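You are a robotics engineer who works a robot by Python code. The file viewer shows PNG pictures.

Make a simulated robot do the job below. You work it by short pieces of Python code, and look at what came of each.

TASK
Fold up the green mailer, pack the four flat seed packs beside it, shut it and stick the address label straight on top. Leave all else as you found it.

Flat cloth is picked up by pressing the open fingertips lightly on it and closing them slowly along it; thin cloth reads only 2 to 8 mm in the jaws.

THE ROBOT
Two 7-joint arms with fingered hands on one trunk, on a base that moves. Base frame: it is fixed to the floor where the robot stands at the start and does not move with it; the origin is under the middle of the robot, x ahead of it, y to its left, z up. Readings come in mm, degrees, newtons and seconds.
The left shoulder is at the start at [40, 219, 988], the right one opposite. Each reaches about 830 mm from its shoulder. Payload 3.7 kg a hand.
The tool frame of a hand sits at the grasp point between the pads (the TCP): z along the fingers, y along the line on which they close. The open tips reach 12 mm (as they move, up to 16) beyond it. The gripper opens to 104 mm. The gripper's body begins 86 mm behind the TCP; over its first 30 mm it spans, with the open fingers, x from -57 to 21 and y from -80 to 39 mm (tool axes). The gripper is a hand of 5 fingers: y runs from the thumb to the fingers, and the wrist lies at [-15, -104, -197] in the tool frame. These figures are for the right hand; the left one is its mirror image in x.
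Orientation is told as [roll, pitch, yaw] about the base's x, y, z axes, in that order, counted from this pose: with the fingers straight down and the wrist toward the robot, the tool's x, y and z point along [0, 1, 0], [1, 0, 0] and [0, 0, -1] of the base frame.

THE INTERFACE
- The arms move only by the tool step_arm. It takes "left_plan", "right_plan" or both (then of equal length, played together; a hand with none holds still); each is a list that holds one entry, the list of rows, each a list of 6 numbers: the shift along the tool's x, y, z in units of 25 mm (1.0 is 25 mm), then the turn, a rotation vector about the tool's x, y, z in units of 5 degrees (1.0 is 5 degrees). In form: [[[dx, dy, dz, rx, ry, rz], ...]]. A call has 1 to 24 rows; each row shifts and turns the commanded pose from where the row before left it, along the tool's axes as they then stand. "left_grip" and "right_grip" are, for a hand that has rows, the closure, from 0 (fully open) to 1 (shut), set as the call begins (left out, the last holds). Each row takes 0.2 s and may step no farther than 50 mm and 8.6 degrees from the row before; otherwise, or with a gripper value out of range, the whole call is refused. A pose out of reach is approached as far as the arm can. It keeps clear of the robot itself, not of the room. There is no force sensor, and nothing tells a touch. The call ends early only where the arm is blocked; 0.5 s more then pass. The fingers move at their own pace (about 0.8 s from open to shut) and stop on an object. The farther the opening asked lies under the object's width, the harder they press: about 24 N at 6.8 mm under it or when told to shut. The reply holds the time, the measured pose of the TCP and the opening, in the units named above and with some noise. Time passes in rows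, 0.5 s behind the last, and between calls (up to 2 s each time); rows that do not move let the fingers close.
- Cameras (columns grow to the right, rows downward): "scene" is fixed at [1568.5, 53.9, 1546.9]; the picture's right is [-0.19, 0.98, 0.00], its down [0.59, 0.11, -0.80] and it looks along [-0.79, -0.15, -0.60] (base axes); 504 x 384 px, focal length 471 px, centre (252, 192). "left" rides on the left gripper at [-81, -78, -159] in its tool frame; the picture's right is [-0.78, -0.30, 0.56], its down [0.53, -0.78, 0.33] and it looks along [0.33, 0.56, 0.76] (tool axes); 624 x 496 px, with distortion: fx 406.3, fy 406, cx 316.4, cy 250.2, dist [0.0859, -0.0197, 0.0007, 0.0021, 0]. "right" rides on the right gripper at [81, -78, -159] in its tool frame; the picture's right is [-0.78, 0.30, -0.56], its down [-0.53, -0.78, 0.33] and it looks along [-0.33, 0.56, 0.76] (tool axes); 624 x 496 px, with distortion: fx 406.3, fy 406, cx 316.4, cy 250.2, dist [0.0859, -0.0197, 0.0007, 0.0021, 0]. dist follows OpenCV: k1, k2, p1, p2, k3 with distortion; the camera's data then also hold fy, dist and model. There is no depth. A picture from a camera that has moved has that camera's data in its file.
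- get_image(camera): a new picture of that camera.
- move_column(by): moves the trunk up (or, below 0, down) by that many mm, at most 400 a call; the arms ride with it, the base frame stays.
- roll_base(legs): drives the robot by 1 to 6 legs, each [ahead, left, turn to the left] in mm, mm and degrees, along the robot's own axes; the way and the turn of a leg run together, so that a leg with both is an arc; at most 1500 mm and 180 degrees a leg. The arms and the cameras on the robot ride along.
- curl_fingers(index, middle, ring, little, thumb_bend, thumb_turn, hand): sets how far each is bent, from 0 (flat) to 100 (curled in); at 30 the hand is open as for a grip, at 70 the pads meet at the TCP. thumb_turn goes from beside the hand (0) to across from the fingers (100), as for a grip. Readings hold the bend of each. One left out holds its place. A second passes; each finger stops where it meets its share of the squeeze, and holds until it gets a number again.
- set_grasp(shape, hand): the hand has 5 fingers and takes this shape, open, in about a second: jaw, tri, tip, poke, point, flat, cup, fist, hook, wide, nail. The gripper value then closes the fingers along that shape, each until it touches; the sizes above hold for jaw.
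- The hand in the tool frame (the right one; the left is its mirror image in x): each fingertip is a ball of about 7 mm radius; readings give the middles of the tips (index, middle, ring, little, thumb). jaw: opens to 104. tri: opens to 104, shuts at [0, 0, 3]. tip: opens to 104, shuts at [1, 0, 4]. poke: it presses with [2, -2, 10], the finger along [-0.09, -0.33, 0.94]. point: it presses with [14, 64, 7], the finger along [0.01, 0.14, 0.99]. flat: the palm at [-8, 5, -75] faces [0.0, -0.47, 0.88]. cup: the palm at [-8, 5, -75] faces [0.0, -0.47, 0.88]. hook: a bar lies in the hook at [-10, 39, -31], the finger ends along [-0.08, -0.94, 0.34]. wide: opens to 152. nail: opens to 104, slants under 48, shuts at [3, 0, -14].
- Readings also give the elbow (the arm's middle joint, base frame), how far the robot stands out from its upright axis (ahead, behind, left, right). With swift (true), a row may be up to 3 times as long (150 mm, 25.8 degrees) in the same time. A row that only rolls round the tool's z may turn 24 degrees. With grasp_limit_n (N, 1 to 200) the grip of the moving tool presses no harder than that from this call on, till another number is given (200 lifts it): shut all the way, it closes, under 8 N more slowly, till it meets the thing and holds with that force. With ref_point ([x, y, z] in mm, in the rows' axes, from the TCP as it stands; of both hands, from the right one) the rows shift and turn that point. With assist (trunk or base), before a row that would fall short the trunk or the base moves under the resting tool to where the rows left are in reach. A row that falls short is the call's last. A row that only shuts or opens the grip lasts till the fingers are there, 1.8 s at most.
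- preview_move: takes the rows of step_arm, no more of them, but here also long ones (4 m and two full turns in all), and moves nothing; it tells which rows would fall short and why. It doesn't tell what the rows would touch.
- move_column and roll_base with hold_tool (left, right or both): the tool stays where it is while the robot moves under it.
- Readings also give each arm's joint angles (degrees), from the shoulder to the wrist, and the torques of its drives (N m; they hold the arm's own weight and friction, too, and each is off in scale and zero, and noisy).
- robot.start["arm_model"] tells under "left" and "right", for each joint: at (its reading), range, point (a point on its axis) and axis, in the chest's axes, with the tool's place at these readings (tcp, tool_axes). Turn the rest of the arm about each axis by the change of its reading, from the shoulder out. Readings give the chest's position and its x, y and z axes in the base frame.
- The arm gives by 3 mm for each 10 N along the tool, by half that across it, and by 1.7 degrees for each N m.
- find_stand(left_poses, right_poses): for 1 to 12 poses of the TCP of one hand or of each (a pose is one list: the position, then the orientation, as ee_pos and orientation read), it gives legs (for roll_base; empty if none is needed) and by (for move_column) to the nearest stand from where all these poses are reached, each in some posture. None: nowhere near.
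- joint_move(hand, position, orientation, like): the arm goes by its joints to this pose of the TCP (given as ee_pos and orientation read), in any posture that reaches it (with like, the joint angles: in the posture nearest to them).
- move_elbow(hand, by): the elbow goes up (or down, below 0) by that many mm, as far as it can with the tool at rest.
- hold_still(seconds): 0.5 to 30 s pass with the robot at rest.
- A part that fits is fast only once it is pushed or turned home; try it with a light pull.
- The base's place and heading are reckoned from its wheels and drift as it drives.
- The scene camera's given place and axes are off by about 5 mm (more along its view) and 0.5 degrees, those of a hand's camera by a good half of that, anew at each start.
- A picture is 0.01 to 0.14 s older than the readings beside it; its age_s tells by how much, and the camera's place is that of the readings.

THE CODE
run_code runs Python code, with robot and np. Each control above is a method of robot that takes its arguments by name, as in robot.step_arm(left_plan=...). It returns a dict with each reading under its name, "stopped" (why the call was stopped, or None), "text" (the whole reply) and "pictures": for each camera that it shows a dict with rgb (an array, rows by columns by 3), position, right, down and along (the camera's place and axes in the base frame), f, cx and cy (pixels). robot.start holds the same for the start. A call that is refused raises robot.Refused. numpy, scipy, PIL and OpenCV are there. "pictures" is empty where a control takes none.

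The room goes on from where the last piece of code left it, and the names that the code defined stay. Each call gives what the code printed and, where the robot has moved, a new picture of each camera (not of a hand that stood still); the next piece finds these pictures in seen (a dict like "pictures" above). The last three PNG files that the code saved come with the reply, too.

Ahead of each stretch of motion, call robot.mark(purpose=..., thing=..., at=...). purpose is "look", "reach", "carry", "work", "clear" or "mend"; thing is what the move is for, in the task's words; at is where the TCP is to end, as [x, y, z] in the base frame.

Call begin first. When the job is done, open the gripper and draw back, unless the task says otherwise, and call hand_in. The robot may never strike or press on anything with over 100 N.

Request:
begin()

```text
The code runs in /workdir/runs/start0.
time_s: 0.0
left_ee_pos: [497.5, 192.0, 988.6]
left_orientation: [-0.1, 0.1, 0.0]
left_finger_gap: 103.3
left_shape: jaw
left_bend: [30.0, 30.0, 30.0, 30.0, 30.0, 97.0]
left_fingertips: [[-5.9, 57.2, 3.5], [11.0, 58.7, 3.2], [28.0, 60.0, -0.1], [42.6, 57.5, -19.4], [0.0, -59.2, 2.0]]
left_joint angles: [91.8, 40.9, -52.6, 104.5, 67.0, -107.4, 51.4]
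left_joint torques: [9.82, 0.22, 8.22, 0.25, -0.64, 0.48, 0.09]
left_elbow: [288.7, 413.6, 1007.1]
right_ee_pos: [276.6, -102.7, 1032.5]
right_orientation: [0.0, 0.0, 0.0]
right_finger_gap: 103.5
right_shape: jaw
right_bend: [30.0, 30.0, 30.0, 30.0, 30.0, 97.0]
right_fingertips: [[6.5, 58.5, 3.2], [-10.0, 58.7, 4.1], [-28.2, 59.1, -0.2], [-42.4, 57.0, -19.3], [0.1, -59.4, 2.5]]
right_joint angles: [125.3, 35.3, -61.7, 130.2, -72.6, 111.5, -82.1]
right_joint torques: [8.65, -1.22, 3.94, -4.85, -0.67, 0.13, -0.22]
right_elbow: [256.7, -388.3, 1151.6]
trunk travel left (down, up): [-225.0, 246.0]
robot x, y, heading: [-0.2, 1.2, -0.1]
stands out: [575.0, 428.0, 493.0, 461.0]
chest position: [1.1, 0.5, 987.8]
chest axes: [[1.0, 0.0, -0.0011], [0.0, 1.0, -0.0003], [0.0011, 0.0003, 1.0]]
at 0 s; pictures: scene, right, left
```

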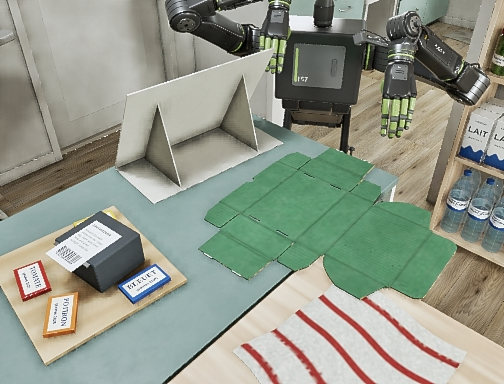

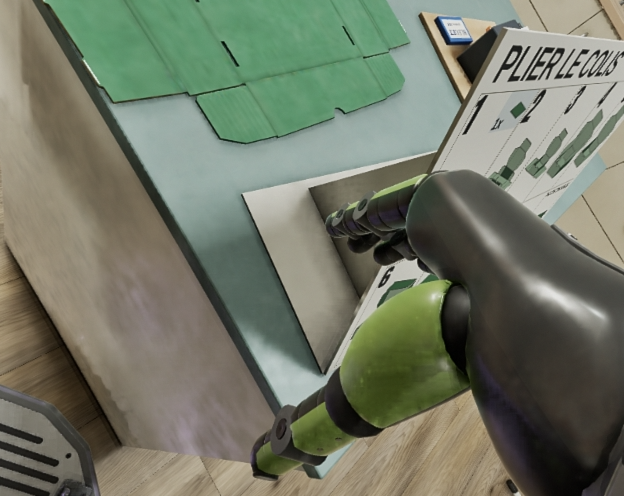

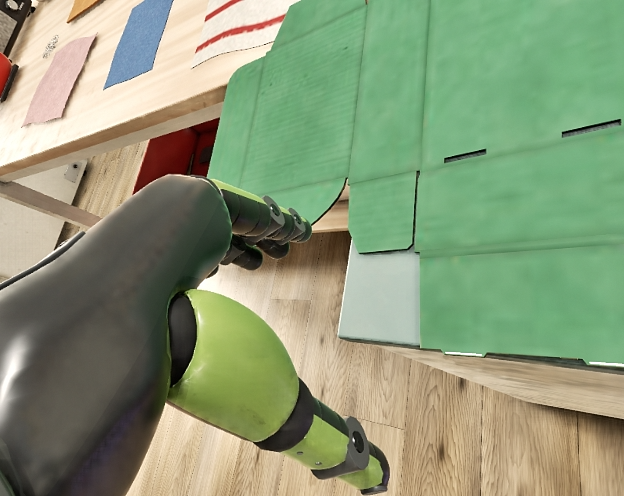

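```python
from PIL import Image
import cv2, json
print(robot.start.keys())
for k,v in robot.start['pictures'].items():
    print(k,{a:(b if a!='rgb' else b.shape) for a,b in v.items()})
print(robot.start['arm_model'])
def up(pic,name,s=3,box=None):
    im=Image.fromarray(pic['rgb'] if isinstance(pic,dict) else pic)
    if box: im=im.crop(box)
    im=im.resize((int(im.width*s),int(im.height*s)),Image.LANCZOS); im.save(name)
P0=robot.start['pictures']
up(P0['scene'],'s.png',3)
up(P0['right'],'r.png',2)
up(P0['left'],'l.png',2)
```

```text
dict_keys(['stopped', 'text', 'time_s', 'left_ee_pos', 'left_orientation', 'left_finger_gap', 'left_shape', 'left_bend', 'left_fingertips', 'left_joint angles', 'left_joint torques', 'left_elbow', 'right_ee_pos', 'right_orientation', 'right_finger_gap', 'right_shape', 'right_bend', 'right_fingertips', 'right_joint angles', 'right_joint torques', 'right_elbow', 'trunk travel left (down, up)', 'robot x, y, heading', 'stands out', 'chest position', 'chest axes', 'pictures', 'arm_model'])
scene {'position': array([1568.5,   53.9, 1546.9]), 'right': array([-0.1871,  0.9823,  0.    ]), 'down': array([ 0.5876,  0.1119, -0.8014]), 'along': array([-0.7872, -0.1499, -0.5982]), 'f': 470.6, 'cx': 252.0, 'cy': 192.0, 'age_s': 0.04, 'rgb': (384, 504, 3)}
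right {'position': array([ 200.8,  -20.4, 1192.5]), 'right': array([ 0.2972, -0.7764,  0.5559]), 'down': array([-0.7774, -0.5348, -0.3311]), 'along': array([ 0.5543, -0.3337, -0.7625]), 'f': 406.3, 'cx': 316.4, 'cy': 250.2, 'fy': 406.0, 'dist': array([ 0.0859, -0.0197,  0.0007,  0.0021,  0.    ]), 'model': 'radial', 'age_s': 0.025, 'rgb': (496, 624, 3)}
left {'position': array([ 420. ,  109.9, 1147.2]), 'right': array([-0.2966, -0.7768, -0.5556]), 'down': array([-0.7778,  0.5341, -0.3314]), 'along': array([ 0.5542,  0.3337, -0.7626]), 'f': 406.3, 'cx': 316.4, 'cy': 250.2, 'fy': 406.0, 'dist': array([ 0.0859, -0.0197,  0.0007,  0.0021,  0.    ]), 'model': 'radial', 'age_s': 0.032, 'rgb': (496, 624, 3)}
{'left': {'at': [91.8, 40.94, -52.64, 104.5, 67.03, -107.36, 51.36], 'range': [[-66.0, 170.0], [-23.0, 147.0], [-147.0, 147.0], [2.0, 144.0], [-164.0, 164.0], [-115.0, 115.0], [-172.0, 172.0]], 'point': [[39.0, 150.3, 0.7], [39.0, 218.8, 0.7], [110.8, 281.2, 3.1], [288.5, 414.6, 21.0], [333.3, 354.5, 80.6], [392.2, 206.0, 199.5], [425.4, 206.0, 155.6]], 'axis': [[0.0, -1.0, -0.0003], [-0.0324, -0.0003, 0.9995], [-0.755, -0.6552, -0.0247], [0.4232, -0.4582, -0.7817], [-0.2958, 0.7456, -0.5972], [-0.6233, -0.6244, -0.4707], [-0.6026, -0.0001, 0.7981]], 'slides': [False, False, False, False, False, False, False], 'tcp': [496.8, 191.0, 2.3], 'tool_axes': [[-0.0001, 1.0, 0.0001], [1.0, 0.0001, 0.0009], [0.0009, 0.0001, -1.0]]}, 'right': {'at': [125.32, 35.32, -61.65, 130.17, -72.57, 111.47, -82.11], 'range': [[-66.0, 170.0], [-23.0, 147.0], [-147.0, 147.0], [2.0, 144.0], [-164.0, 164.0], [-115.0, 115.0], [-172.0, 172.0]], 'point': [[39.0, -151.0, 0.6], [39.0, -219.5, 0.6], [102.3, -274.5, 45.5], [252.8, -388.6, 164.0], [234.6, -301.8, 200.3], [170.4, -118.3, 243.4], [203.5, -118.2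, 199.5]], 'axis': [[0.0, -1.0, -0.0003], [0.579, 0.0003, -0.8153], [0.6652, -0.5783, 0.4722], [-0.7334, -0.3876, 0.5585], [-0.3222, 0.9216, 0.2165], [-0.7908, -0.1363, -0.5967], [0.6022, 0.0009, -0.7983]], 'slides': [False, False, False, False, False, False, False], 'tcp': [274.9, -103.1, 46.2], 'tool_axes': [[0.0003, 1.0, 0.0013], [1.0, -0.0003, 0.0005], [0.0005, 0.0013, -1.0]]}}
at 0 s; pictures: s.png, r.png, l.png
```

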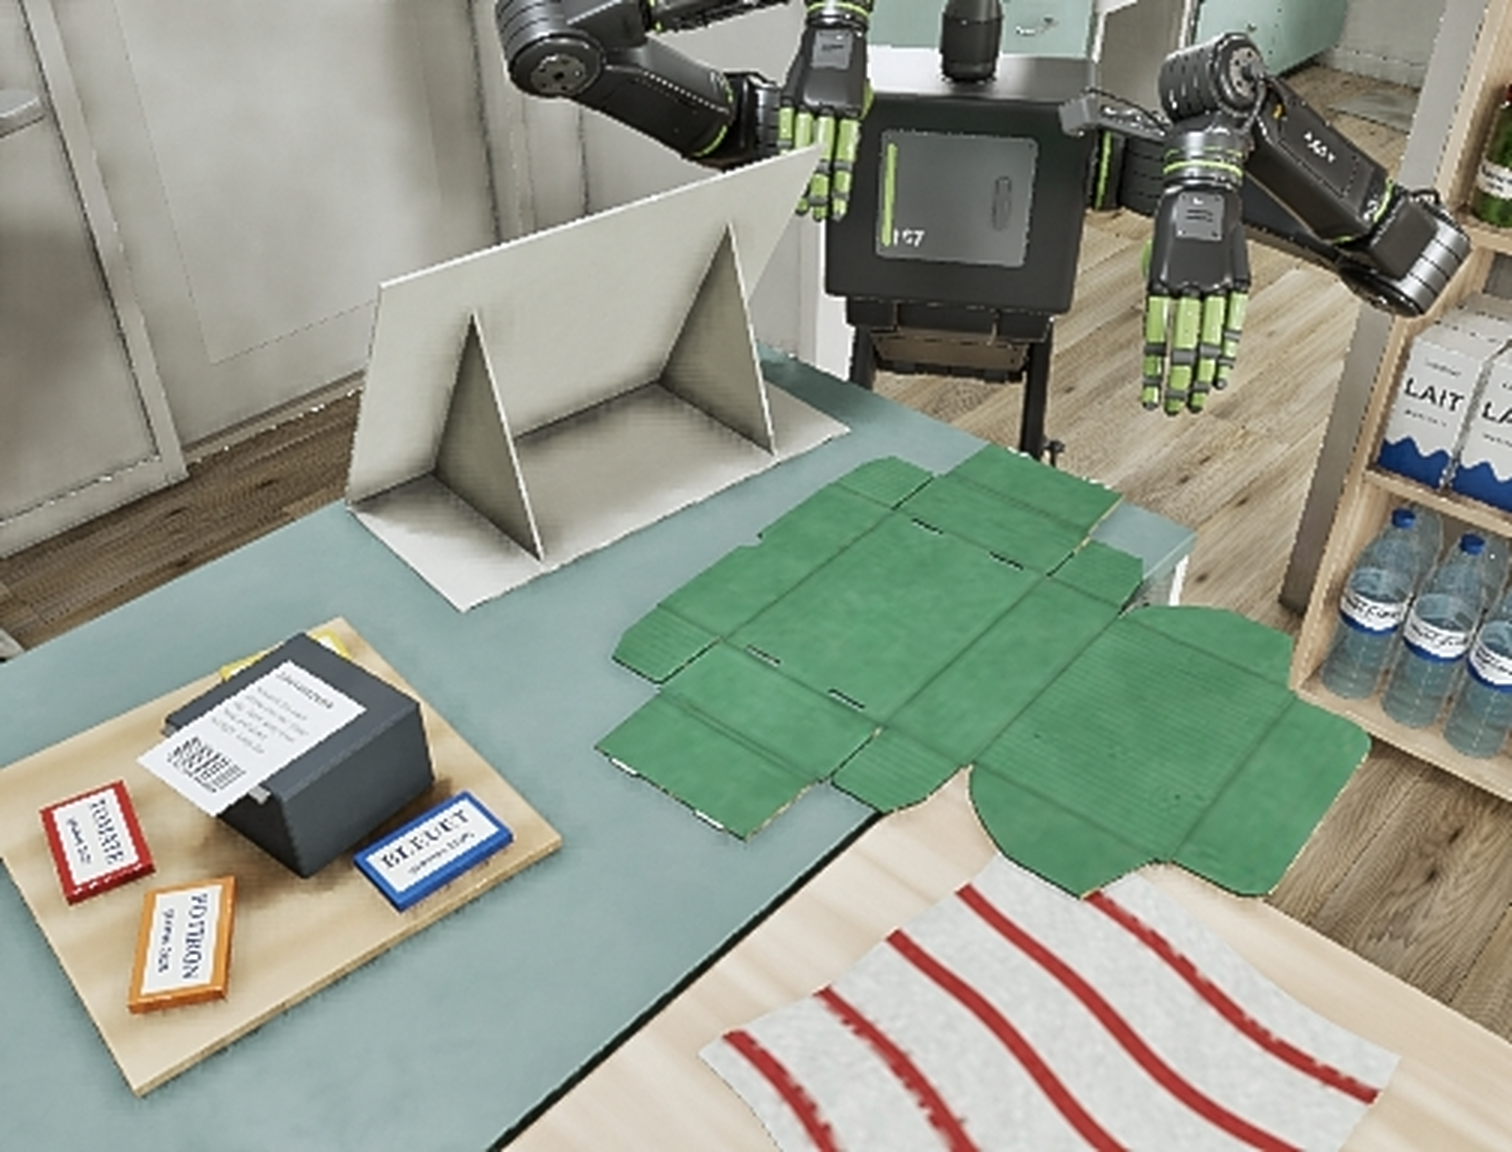

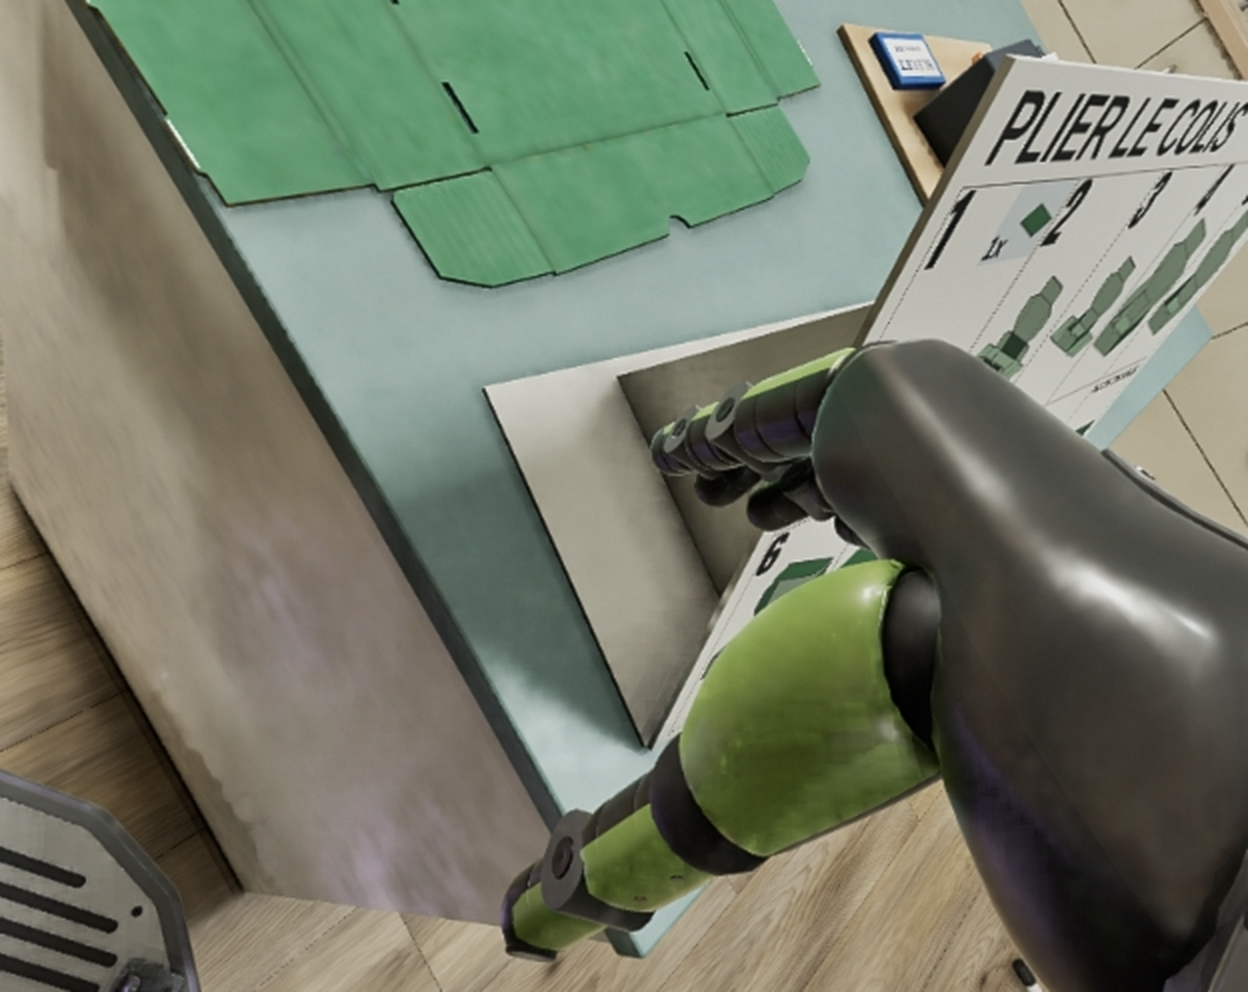

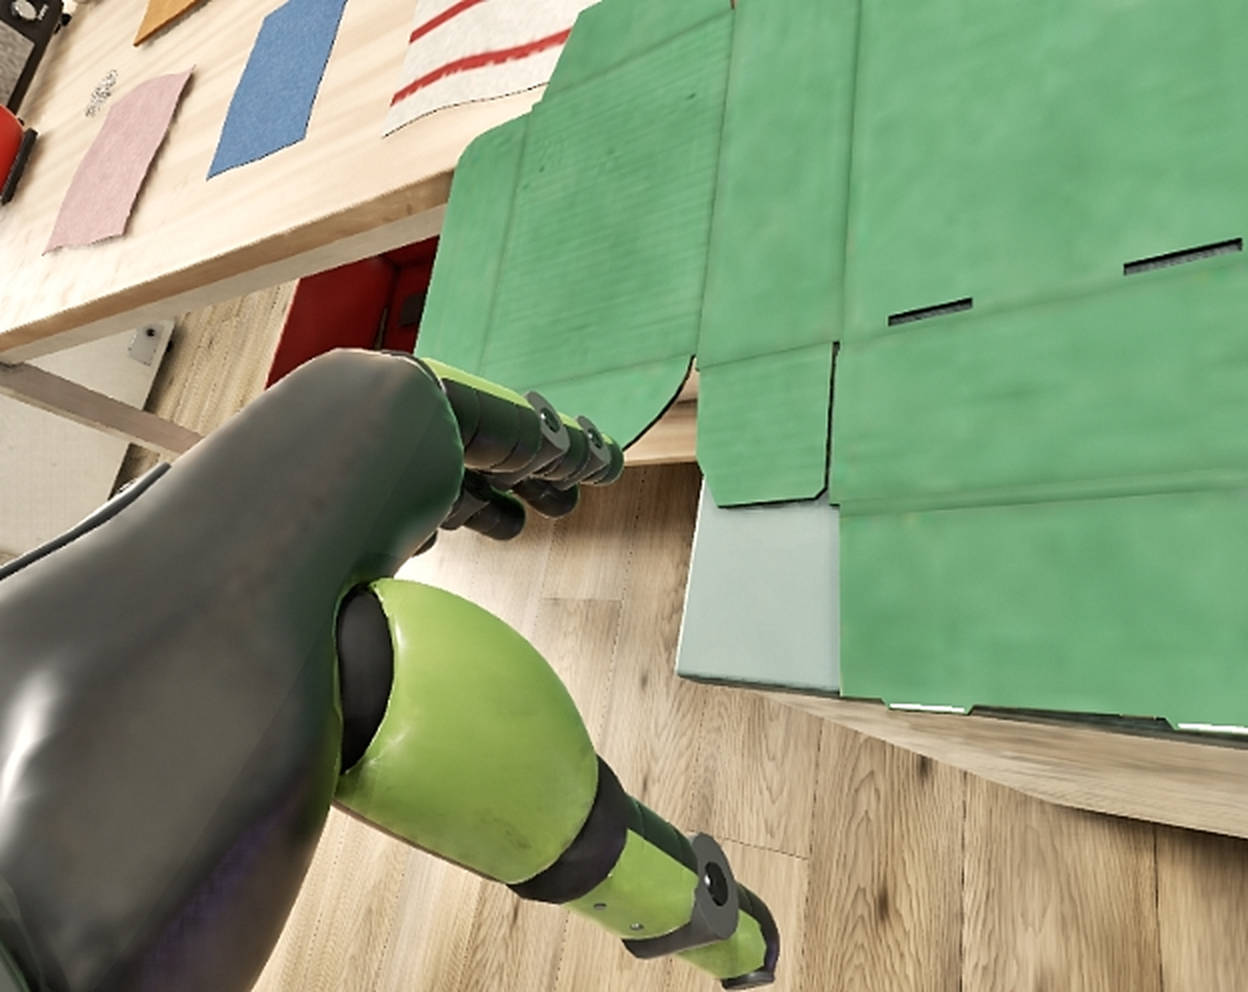

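```python
from scipy.spatial.transform import Rotation as Rot
from scipy.optimize import least_squares
np.set_printoptions(precision=1,suppress=True,linewidth=160)
def camK(p):
    return np.array([[p['f'],0,p['cx']],[0,p.get('fy',p['f']),p['cy']],[0,0,1.]]), np.array(p.get('dist',np.zeros(5)),float)
def camR(p): return np.array([p['right'],p['down'],p['along']],float)
def ray(p,uv):
    K,d=camK(p); n=cv2.undistortPoints(np.array(uv,float).reshape(1,1,2),K,d).ravel()
    v=camR(p).T@np.array([n[0],n[1],1]); return np.array(p['position'],float),v/np.linalg.norm(v)
def onz(p,uv,z):
    o,v=ray(p,uv); return o+v*(z-o[2])/v[2]
def proj(p,X):
    X=np.atleast_2d(np.array(X,float)); K,d=camK(p); c=(X-p['position'])@camR(p).T
    x=c[:,0]/c[:,2]; y=c[:,1]/c[:,2]; r2=x*x+y*y
    k=1+d[0]*r2+d[1]*r2*r2+d[4]*r2**3
    xd=x*k+2*d[2]*x*y+d[3]*(r2+2*x*x); yd=y*k+d[2]*(r2+2*y*y)+2*d[3]*x*y
    return np.c_[K[0,0]*xd+K[0,2],K[1,1]*yd+K[1,2]]
def tri(*obs):
    A=np.zeros((3,3));b=np.zeros(3);rs=[]
    for p,uv in obs:
        o,v=ray(p,uv);M=np.eye(3)-np.outer(v,v);A+=M;b+=M@o;rs.append((o,M))
    X=np.linalg.solve(A,b); return X,[round(float(np.linalg.norm(M@(X-o))),1) for o,M in rs]
S,Rr,L=P0['scene'],P0['right'],P0['left']
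def s3(u,v): return ((u+.5)/3-.5,(v+.5)/3-.5)
def s2(u,v): return ((u+.5)/2-.5,(v+.5)/2-.5)
print('slot near right', tri((S,s3(927,526)),(Rr,s2(461,107)),(L,s2(1183,256))))
print('slot near left', tri((S,s3(1006,561)),(L,s2(930,311))))
print('slot far right', tri((S,s3(765,655)),(Rr,s2(697,71))))
print('table corner', tri((S,s3(1194,530)),(L,s2(678,674))))
print('inner wall corner', tri((S,s3(1121,493)),(L,s2(841,694))))
print('inner wall corner r', tri((S,s3(990,444)),(Rr,s2(226,204))))
print('sign corner', tri((S,s3(850,430)),(Rr,s2(484,387))))
print('sign top', tri((S,s3(820,146)),(Rr,s2(1010,57))))
print('board corner', tri((S,s3(561,843)),(Rr,s2(843,25))))
print('far inner corner', tri((S,s3(595,747)),(Rr,s2(819,85))))
```

```text
slot near right (array([581.6,  16.4, 870.4]), [4.8, 2.9, 5.9])
slot near left (array([617. ,  83.9, 868.6]), [4.6, 4.6])
slot far right (array([774.6, -89.7, 871.7]), [1.6, 1.6])
table corner (array([540. , 236.2, 868.8]), [3.8, 3.8])
inner wall corner (array([502.4, 177.6, 874.1]), [5.4, 5.4])
inner wall corner r (array([440.3,  59.1, 872.5]), [3.1, 3.1])
sign corner (array([440. , -69.7, 871.5]), [3.4, 3.4])
sign top (array([ 422.4, -106. , 1127.3]), [6.3, 6.3])
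board corner (array([ 984.4, -184. ,  874.1]), [0.3, 0.3])
far inner corner (array([ 891.9, -186.4,  869.5]), [2.5, 2.5])
at 0 s; pictures: none, as the robot has not moved
```

```python
def ortho(p,z,xr,yr,s=1.5,grid=50,name=None,O=None,ex=None,ey=None):
    # image: up = +x, left = +y (or in local frame)
    H=int((xr[1]-xr[0])*s);W=int((yr[1]-yr[0])*s)
    xs=xr[1]-(np.arange(H)+.5)/s; ys=yr[1]-(np.arange(W)+.5)/s
    Xg,Yg=np.meshgrid(xs,ys,indexing='ij')
    if O is None: Pw=np.c_[Xg.ravel(),Yg.ravel(),np.full(Xg.size,z)]
    else: Pw=np.array([O[0],O[1],z])+Xg.reshape(-1,1)*ex+Yg.reshape(-1,1)*ey
    uv=proj(p,Pw); c=(Pw-p['position'])@camR(p).T
    bad=(c[:,2]<1)|(np.hypot(c[:,0],c[:,1])/np.abs(c[:,2])>1.2); uv[bad]=-10
    im=cv2.remap(p['rgb'],uv[:,0].reshape(H,W).astype(np.float32),uv[:,1].reshape(H,W).astype(np.float32),cv2.INTER_CUBIC)
    im=np.ascontiguousarray(im)
    if grid:
        ov=im.copy()
        for x in range(int(np.ceil(xr[0]/grid))*grid,int(xr[1])+1,grid):
            r=int((xr[1]-x)*s); cv2.line(ov,(0,r),(W,r),(255,255,0),1); cv2.putText(im,str(x),(2,r-2),0,.45,(255,0,0),1);cv2.putText(ov,str(x),(2,r-2),0,.45,(255,0,0),1)
        for y in range(int(np.ceil(yr[0]/grid))*grid,int(yr[1])+1,grid):
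            cc=int((yr[1]-y)*s); cv2.line(ov,(cc,0),(cc,H),(255,255,0),1); cv2.putText(im,str(y),(cc+2,12),0,.45,(255,0,0),1);cv2.putText(ov,str(y),(cc+2,12),0,.45,(255,0,0),1)
        im=cv2.addWeighted(im,.7,ov,.3,0)
    if name: Image.fromarray(im).save(name)
    return im
ortho(S,870,(300,1350),(-600,550),1.2,name='s.png');
ortho(Rr,870,(350,1050),(-350,500),1.5,name='r.png');
ortho(L,870,(350,1050),(-350,500),1.5,name='l.png');
```

```text
at 0 s; pictures: s.png, r.png, l.png
```

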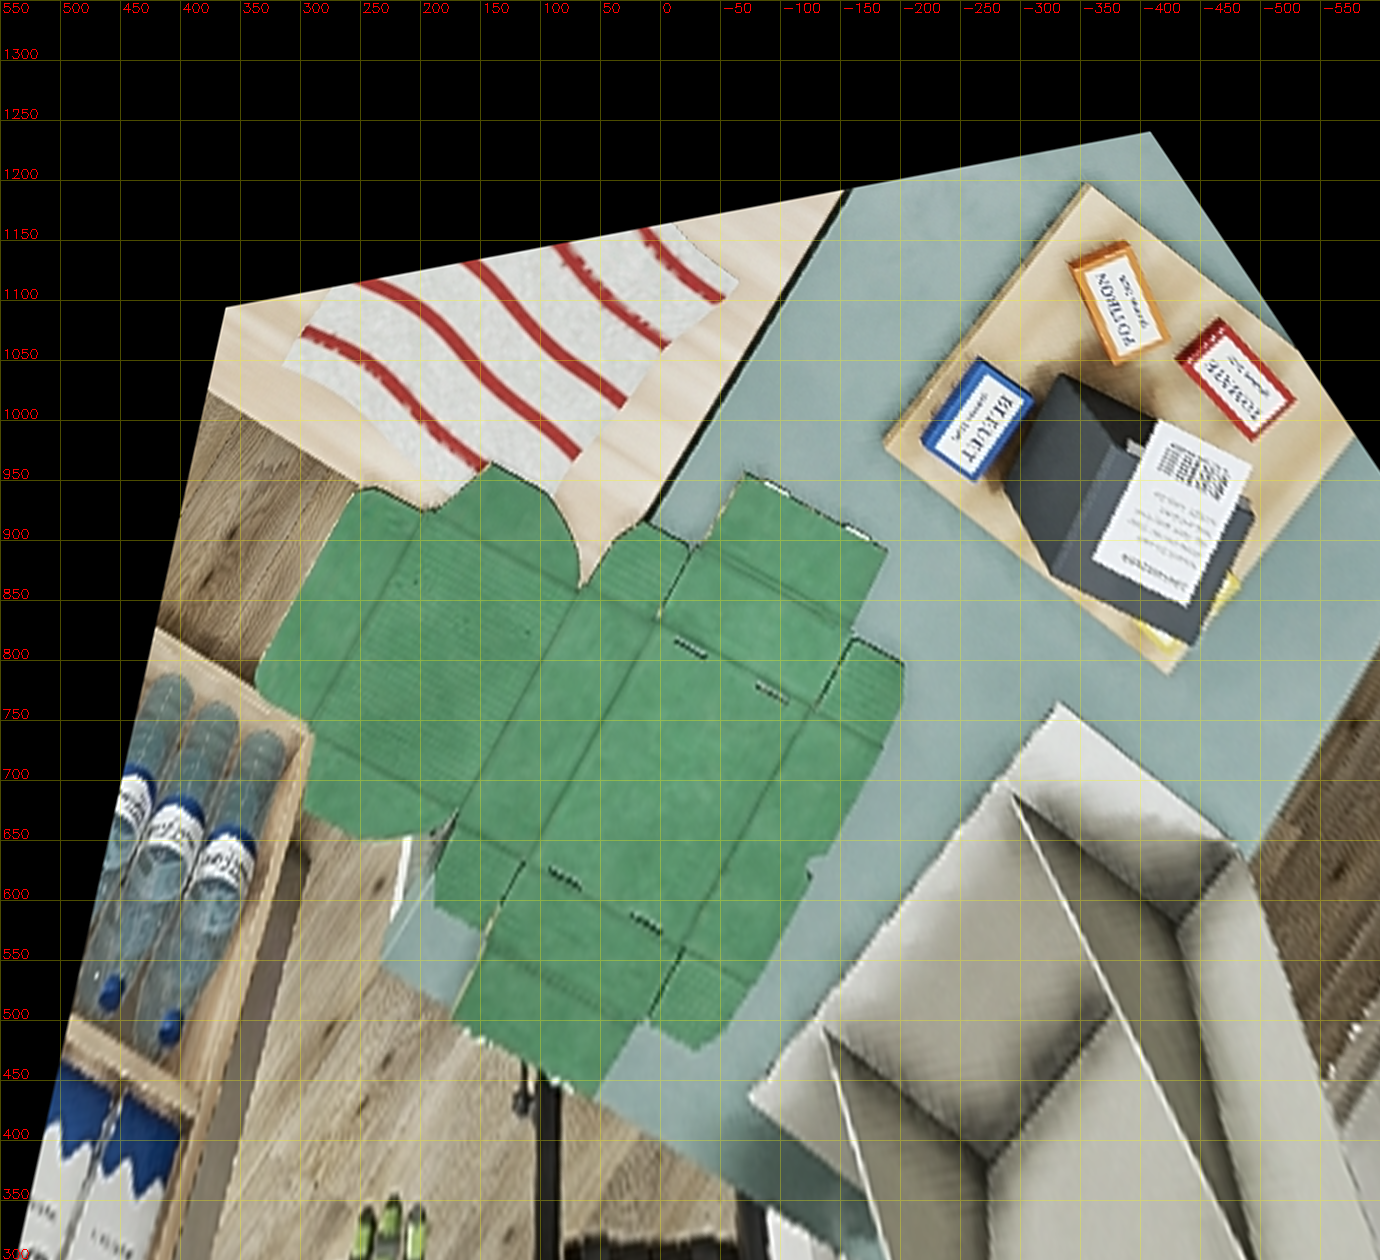

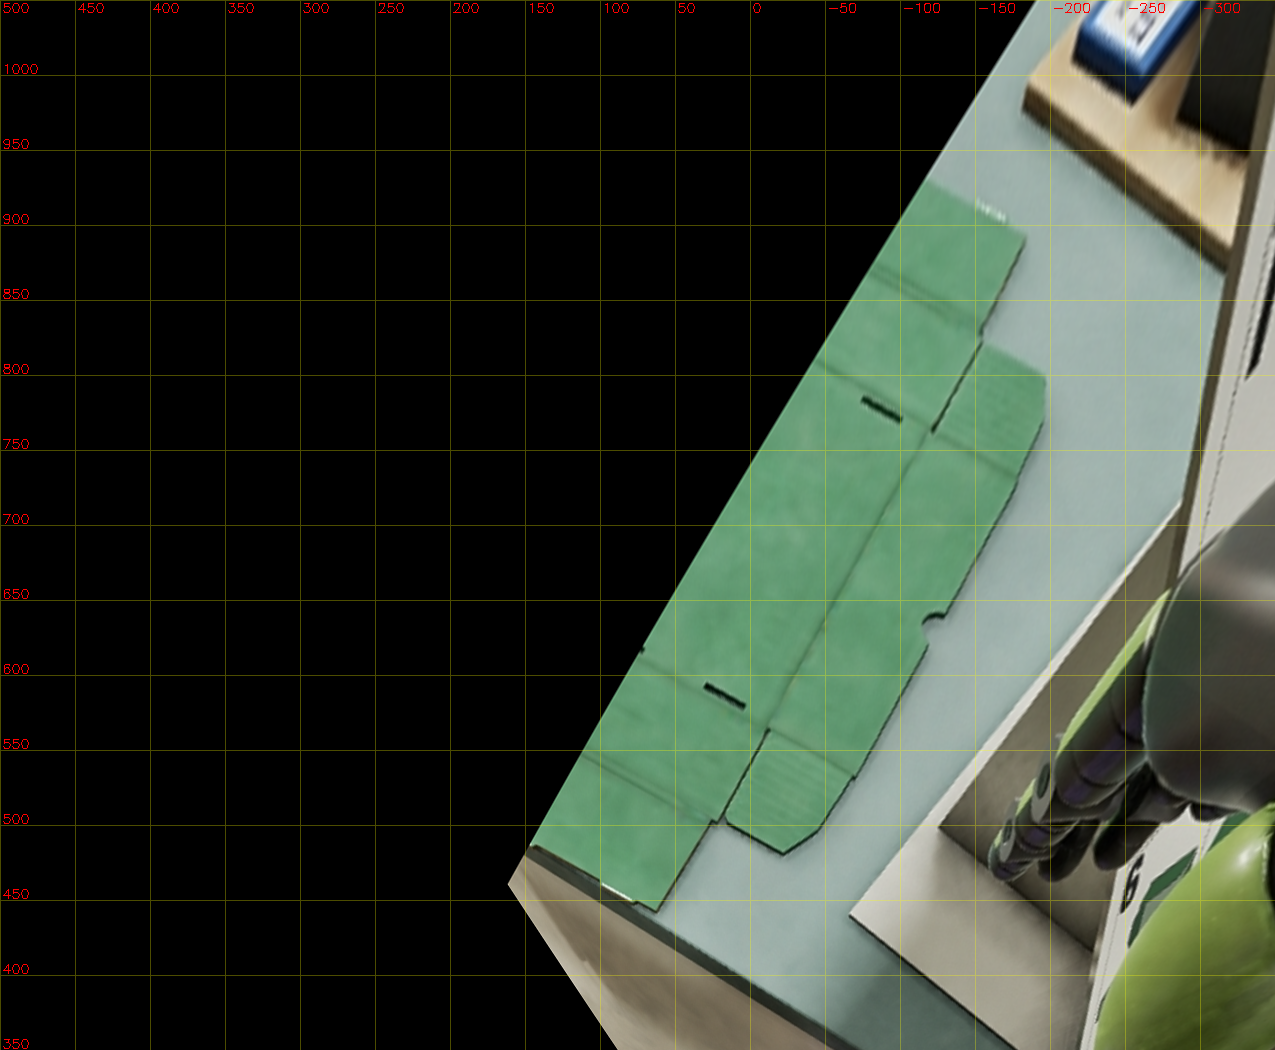

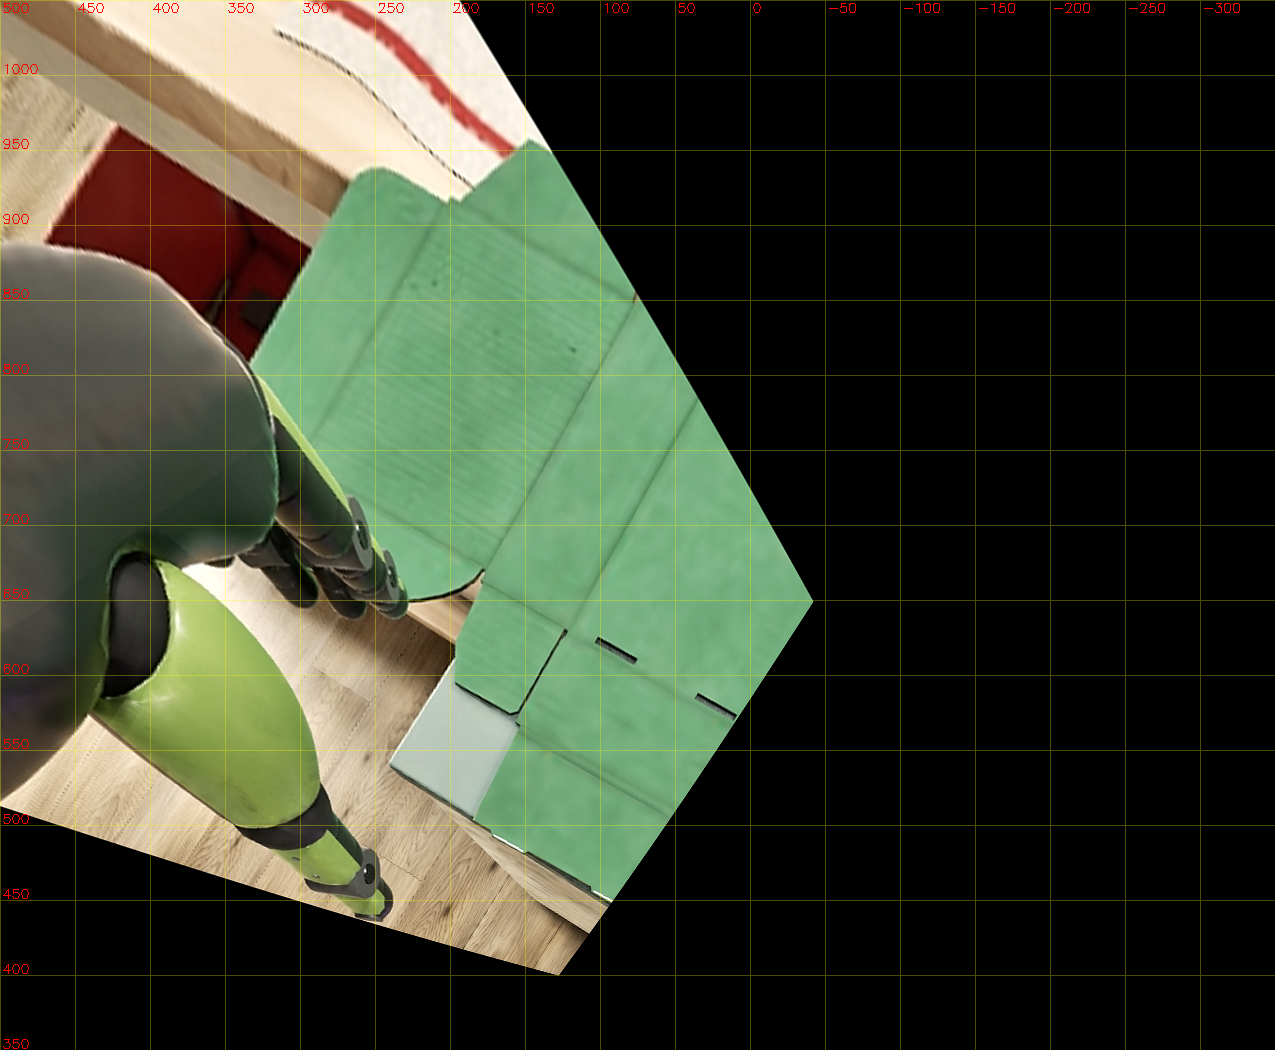

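```python
def avg(cam,n=6):
    ps=[robot.get_image(camera=cam)['pictures'][cam] for _ in range(n)]
    p=dict(ps[-1]); p['rgb']=np.mean([q['rgb'].astype(float) for q in ps],0).round().astype(np.uint8)
    p['position']=np.mean([q['position'] for q in ps],0)
    for k in ('right','down','along'): p[k]=np.mean([q[k] for q in ps],0)
    return p
S0,R0,L0=avg('scene'),avg('right'),avg('left')
th=np.radians(-28.8); eu=np.array([np.cos(th),np.sin(th),0]); ev=np.array([-np.sin(th),np.cos(th),0]); O=np.array([697.,-1.])
ortho(S0,870,(-300,300),(-200,400),2,name='s.png',O=O,ex=eu,ey=ev);
ortho(R0,870,(-300,300),(-200,400),2,name='r.png',O=O,ex=eu,ey=ev);
ortho(L0,870,(-300,300),(-200,400),2,name='l.png',O=O,ex=eu,ey=ev);
```

```text
at 0 s; pictures: s.png, r.png, l.png
```

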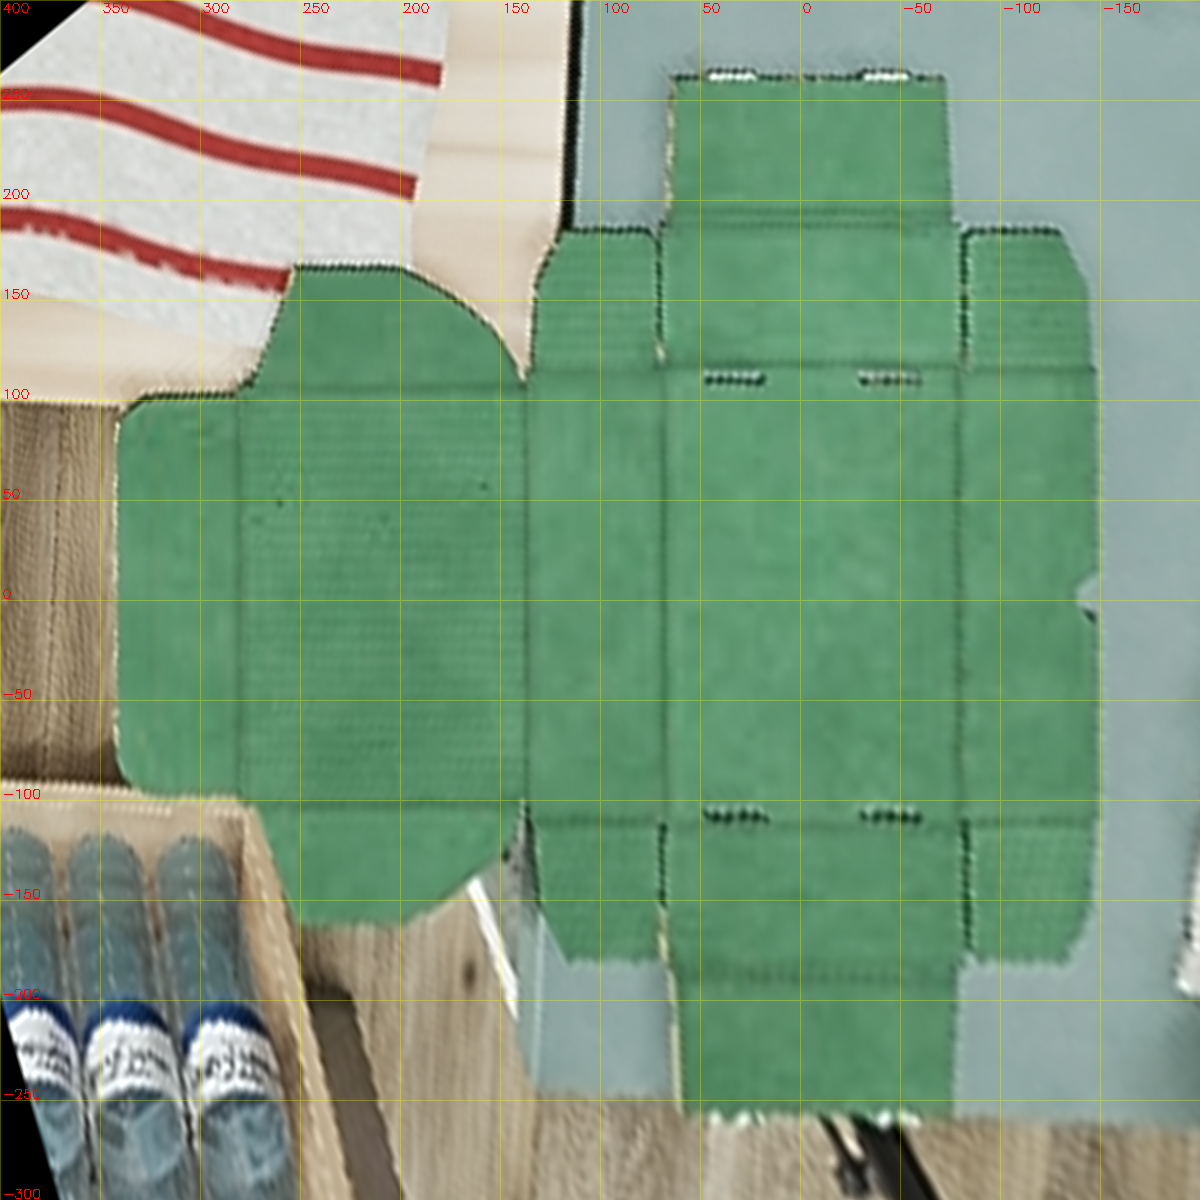

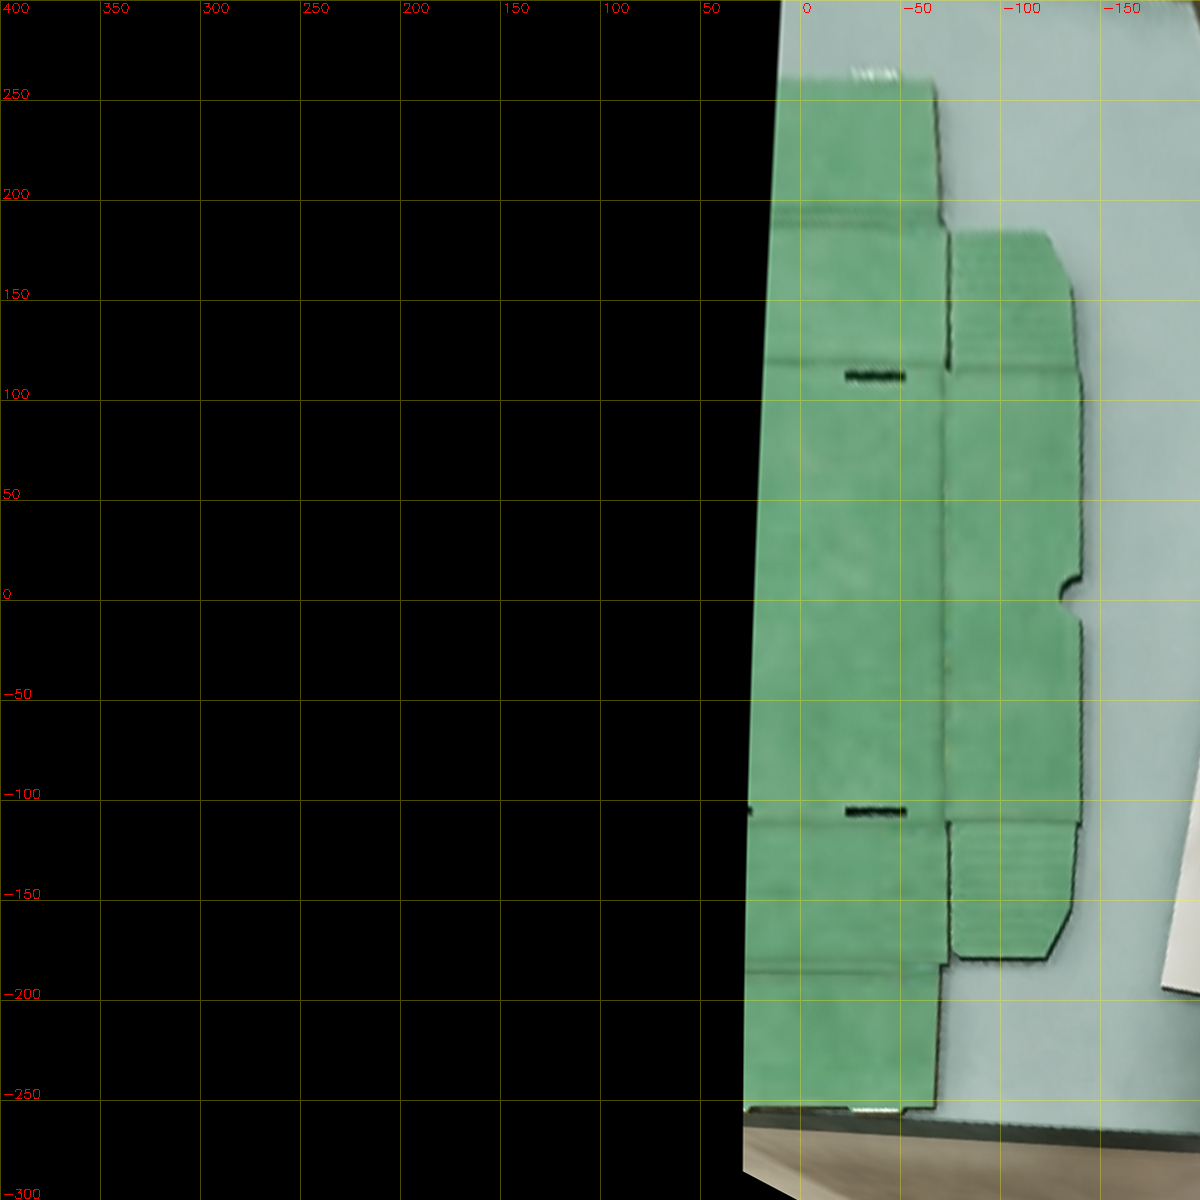

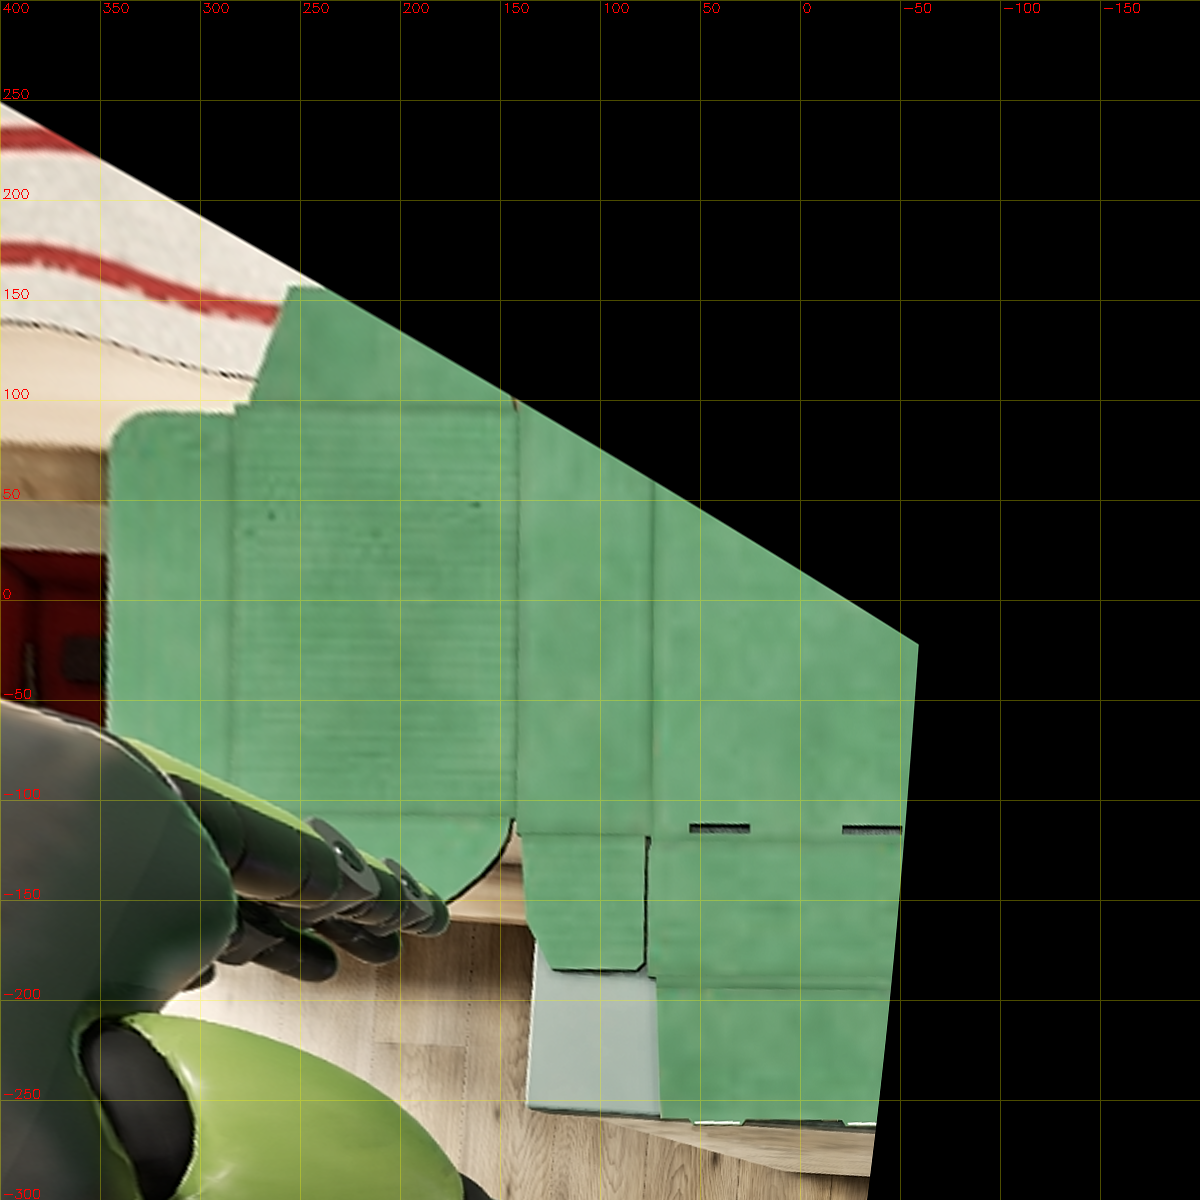

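```python
def loc(X): X=np.array(X,float); d=X-np.array([O[0],O[1],0]); return np.array([d@eu,d@ev,X[2]])
def W(u,v,z): return np.array([O[0],O[1],0])+u*eu+v*ev+np.array([0,0,z])
for n,p,uv,z in [('cab bottom corner',Rr,s2(240,890),0),('cab bottom2',Rr,s2(10,490),0),('top corner R',Rr,s2(640,958),850),('top edge',Rr,s2(560,820),868),
   ('base1',Rr,s2(0,772),150),('base2',Rr,s2(110,825),150),('base3',Rr,s2(180,895),150),('base4',Rr,s2(200,990),150),
   ('base1',Rr,s2(0,772),300),('base2',Rr,s2(110,825),300),('base3',Rr,s2(180,895),300),('base4',Rr,s2(200,990),300),
   ('signbase a',S,s3(850,430),870),('signbase b',S,s3(466,611),870),('signbase c',S,s3(348,505),870),('signbase d',Rr,s2(648,748),870),
   ('signtop far',S,s3(381,285),1127),('signtop near',S,s3(820,146),1127),('counter right edge',S,s3(0,660),868),('counter right edge',S,s3(340,502),868),
   ('counter left',S,s3(1194,530),868),('counter left',S,s3(490,1148),868),('shelf foot',S,s3(1290,612),0),('shelf',S,s3(1295,690),100),
   ('board',S,s3(561,843),877),('board',S,s3(140,1088),877),('board',S,s3(341,617),877)]:
    X=onz(p,uv,z); print(n,X,loc(X))
print(loc([0,0,0]))
ortho(Rr,0,(-300,1300),(-1200,400),.7,grid=100,name='r.png');
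ortho(L,0,(-300,1600),(-200,1600),.6,grid=100,name='l.png');
ortho(S,0,(-1800,900),(-1800,1000),.45,grid=200,name='s.png');
```

```text
cab bottom corner [ 255.6 -240.3    0. ] [-271.5 -422.4    0. ]
cab bottom2 [552.3 232.5  -0. ] [-239.3  134.9   -0. ]
top corner R [ 248. -251.  850.] [-273.  -435.4  850. ]
top edge [ 278.9 -183.1  868. ] [-278.7 -361.   868. ]
base1 [269.4  41.  150. ] [-395.  -169.2  150. ]
base2 [260.7 -68.2 150. ] [-349.9 -269.1  150. ]
base3 [ 227.  -162.1  150. ] [-334.3 -367.6  150. ]
base4 [ 161.5 -226.2  150. ] [-360.8 -455.3  150. ]
base1 [259.5  32.2 300. ] [-399.4 -181.7  300. ]
base2 [252.1 -61.4 300. ] [-360.8 -267.2  300. ]
base3 [ 223.2 -141.7  300. ] [-347.4 -351.5  300. ]
base4 [ 167.1 -196.6  300. ] [-370.1 -426.6  300. ]
signbase a [436.7 -73.4 870. ] [-193.2 -188.9  870. ]
signbase b [ 763.4 -329.4  870. ] [ 216.4 -255.8  870. ]
signbase c [ 641.8 -480.7  870. ] [ 182.8 -446.9  870. ]
signbase d [ 323.7 -212.9  870. ] [-225.  -365.5  870. ]
signtop far [ 734.5 -368.1 1127. ] [ 209.8 -303.7 1127. ]
signtop near [ 410.6 -112.6 1127. ] [-197.2 -235.8 1127. ]
counter right edge [ 882.2 -651.   868. ] [ 475.4 -480.4  868. ]
counter right edge [ 636. -491.  868.] [ 182.6 -458.8  868. ]
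counter left [541.4 232.6 868. ] [-248.9  129.7  868. ]
counter left [1190.  -159.9  868. ] [508.6  98.3 868. ]
shelf foot [-542.   613.8    0. ] [-1382.    -58.1     0. ]
shelf [-204.2  563.7  100. ] [-1061.8    60.7   100. ]
board [ 986.8 -183.2  877. ] [341.8 -20.1 877. ]
board [1196.9 -352.4  877. ] [607.3 -67.1 877. ]
board [ 796.6 -416.7  877. ] [ 287.6 -316.3  877. ]
[-611.3 -334.9    0. ]
at 0 s; pictures: r.png, l.png, s.png
```

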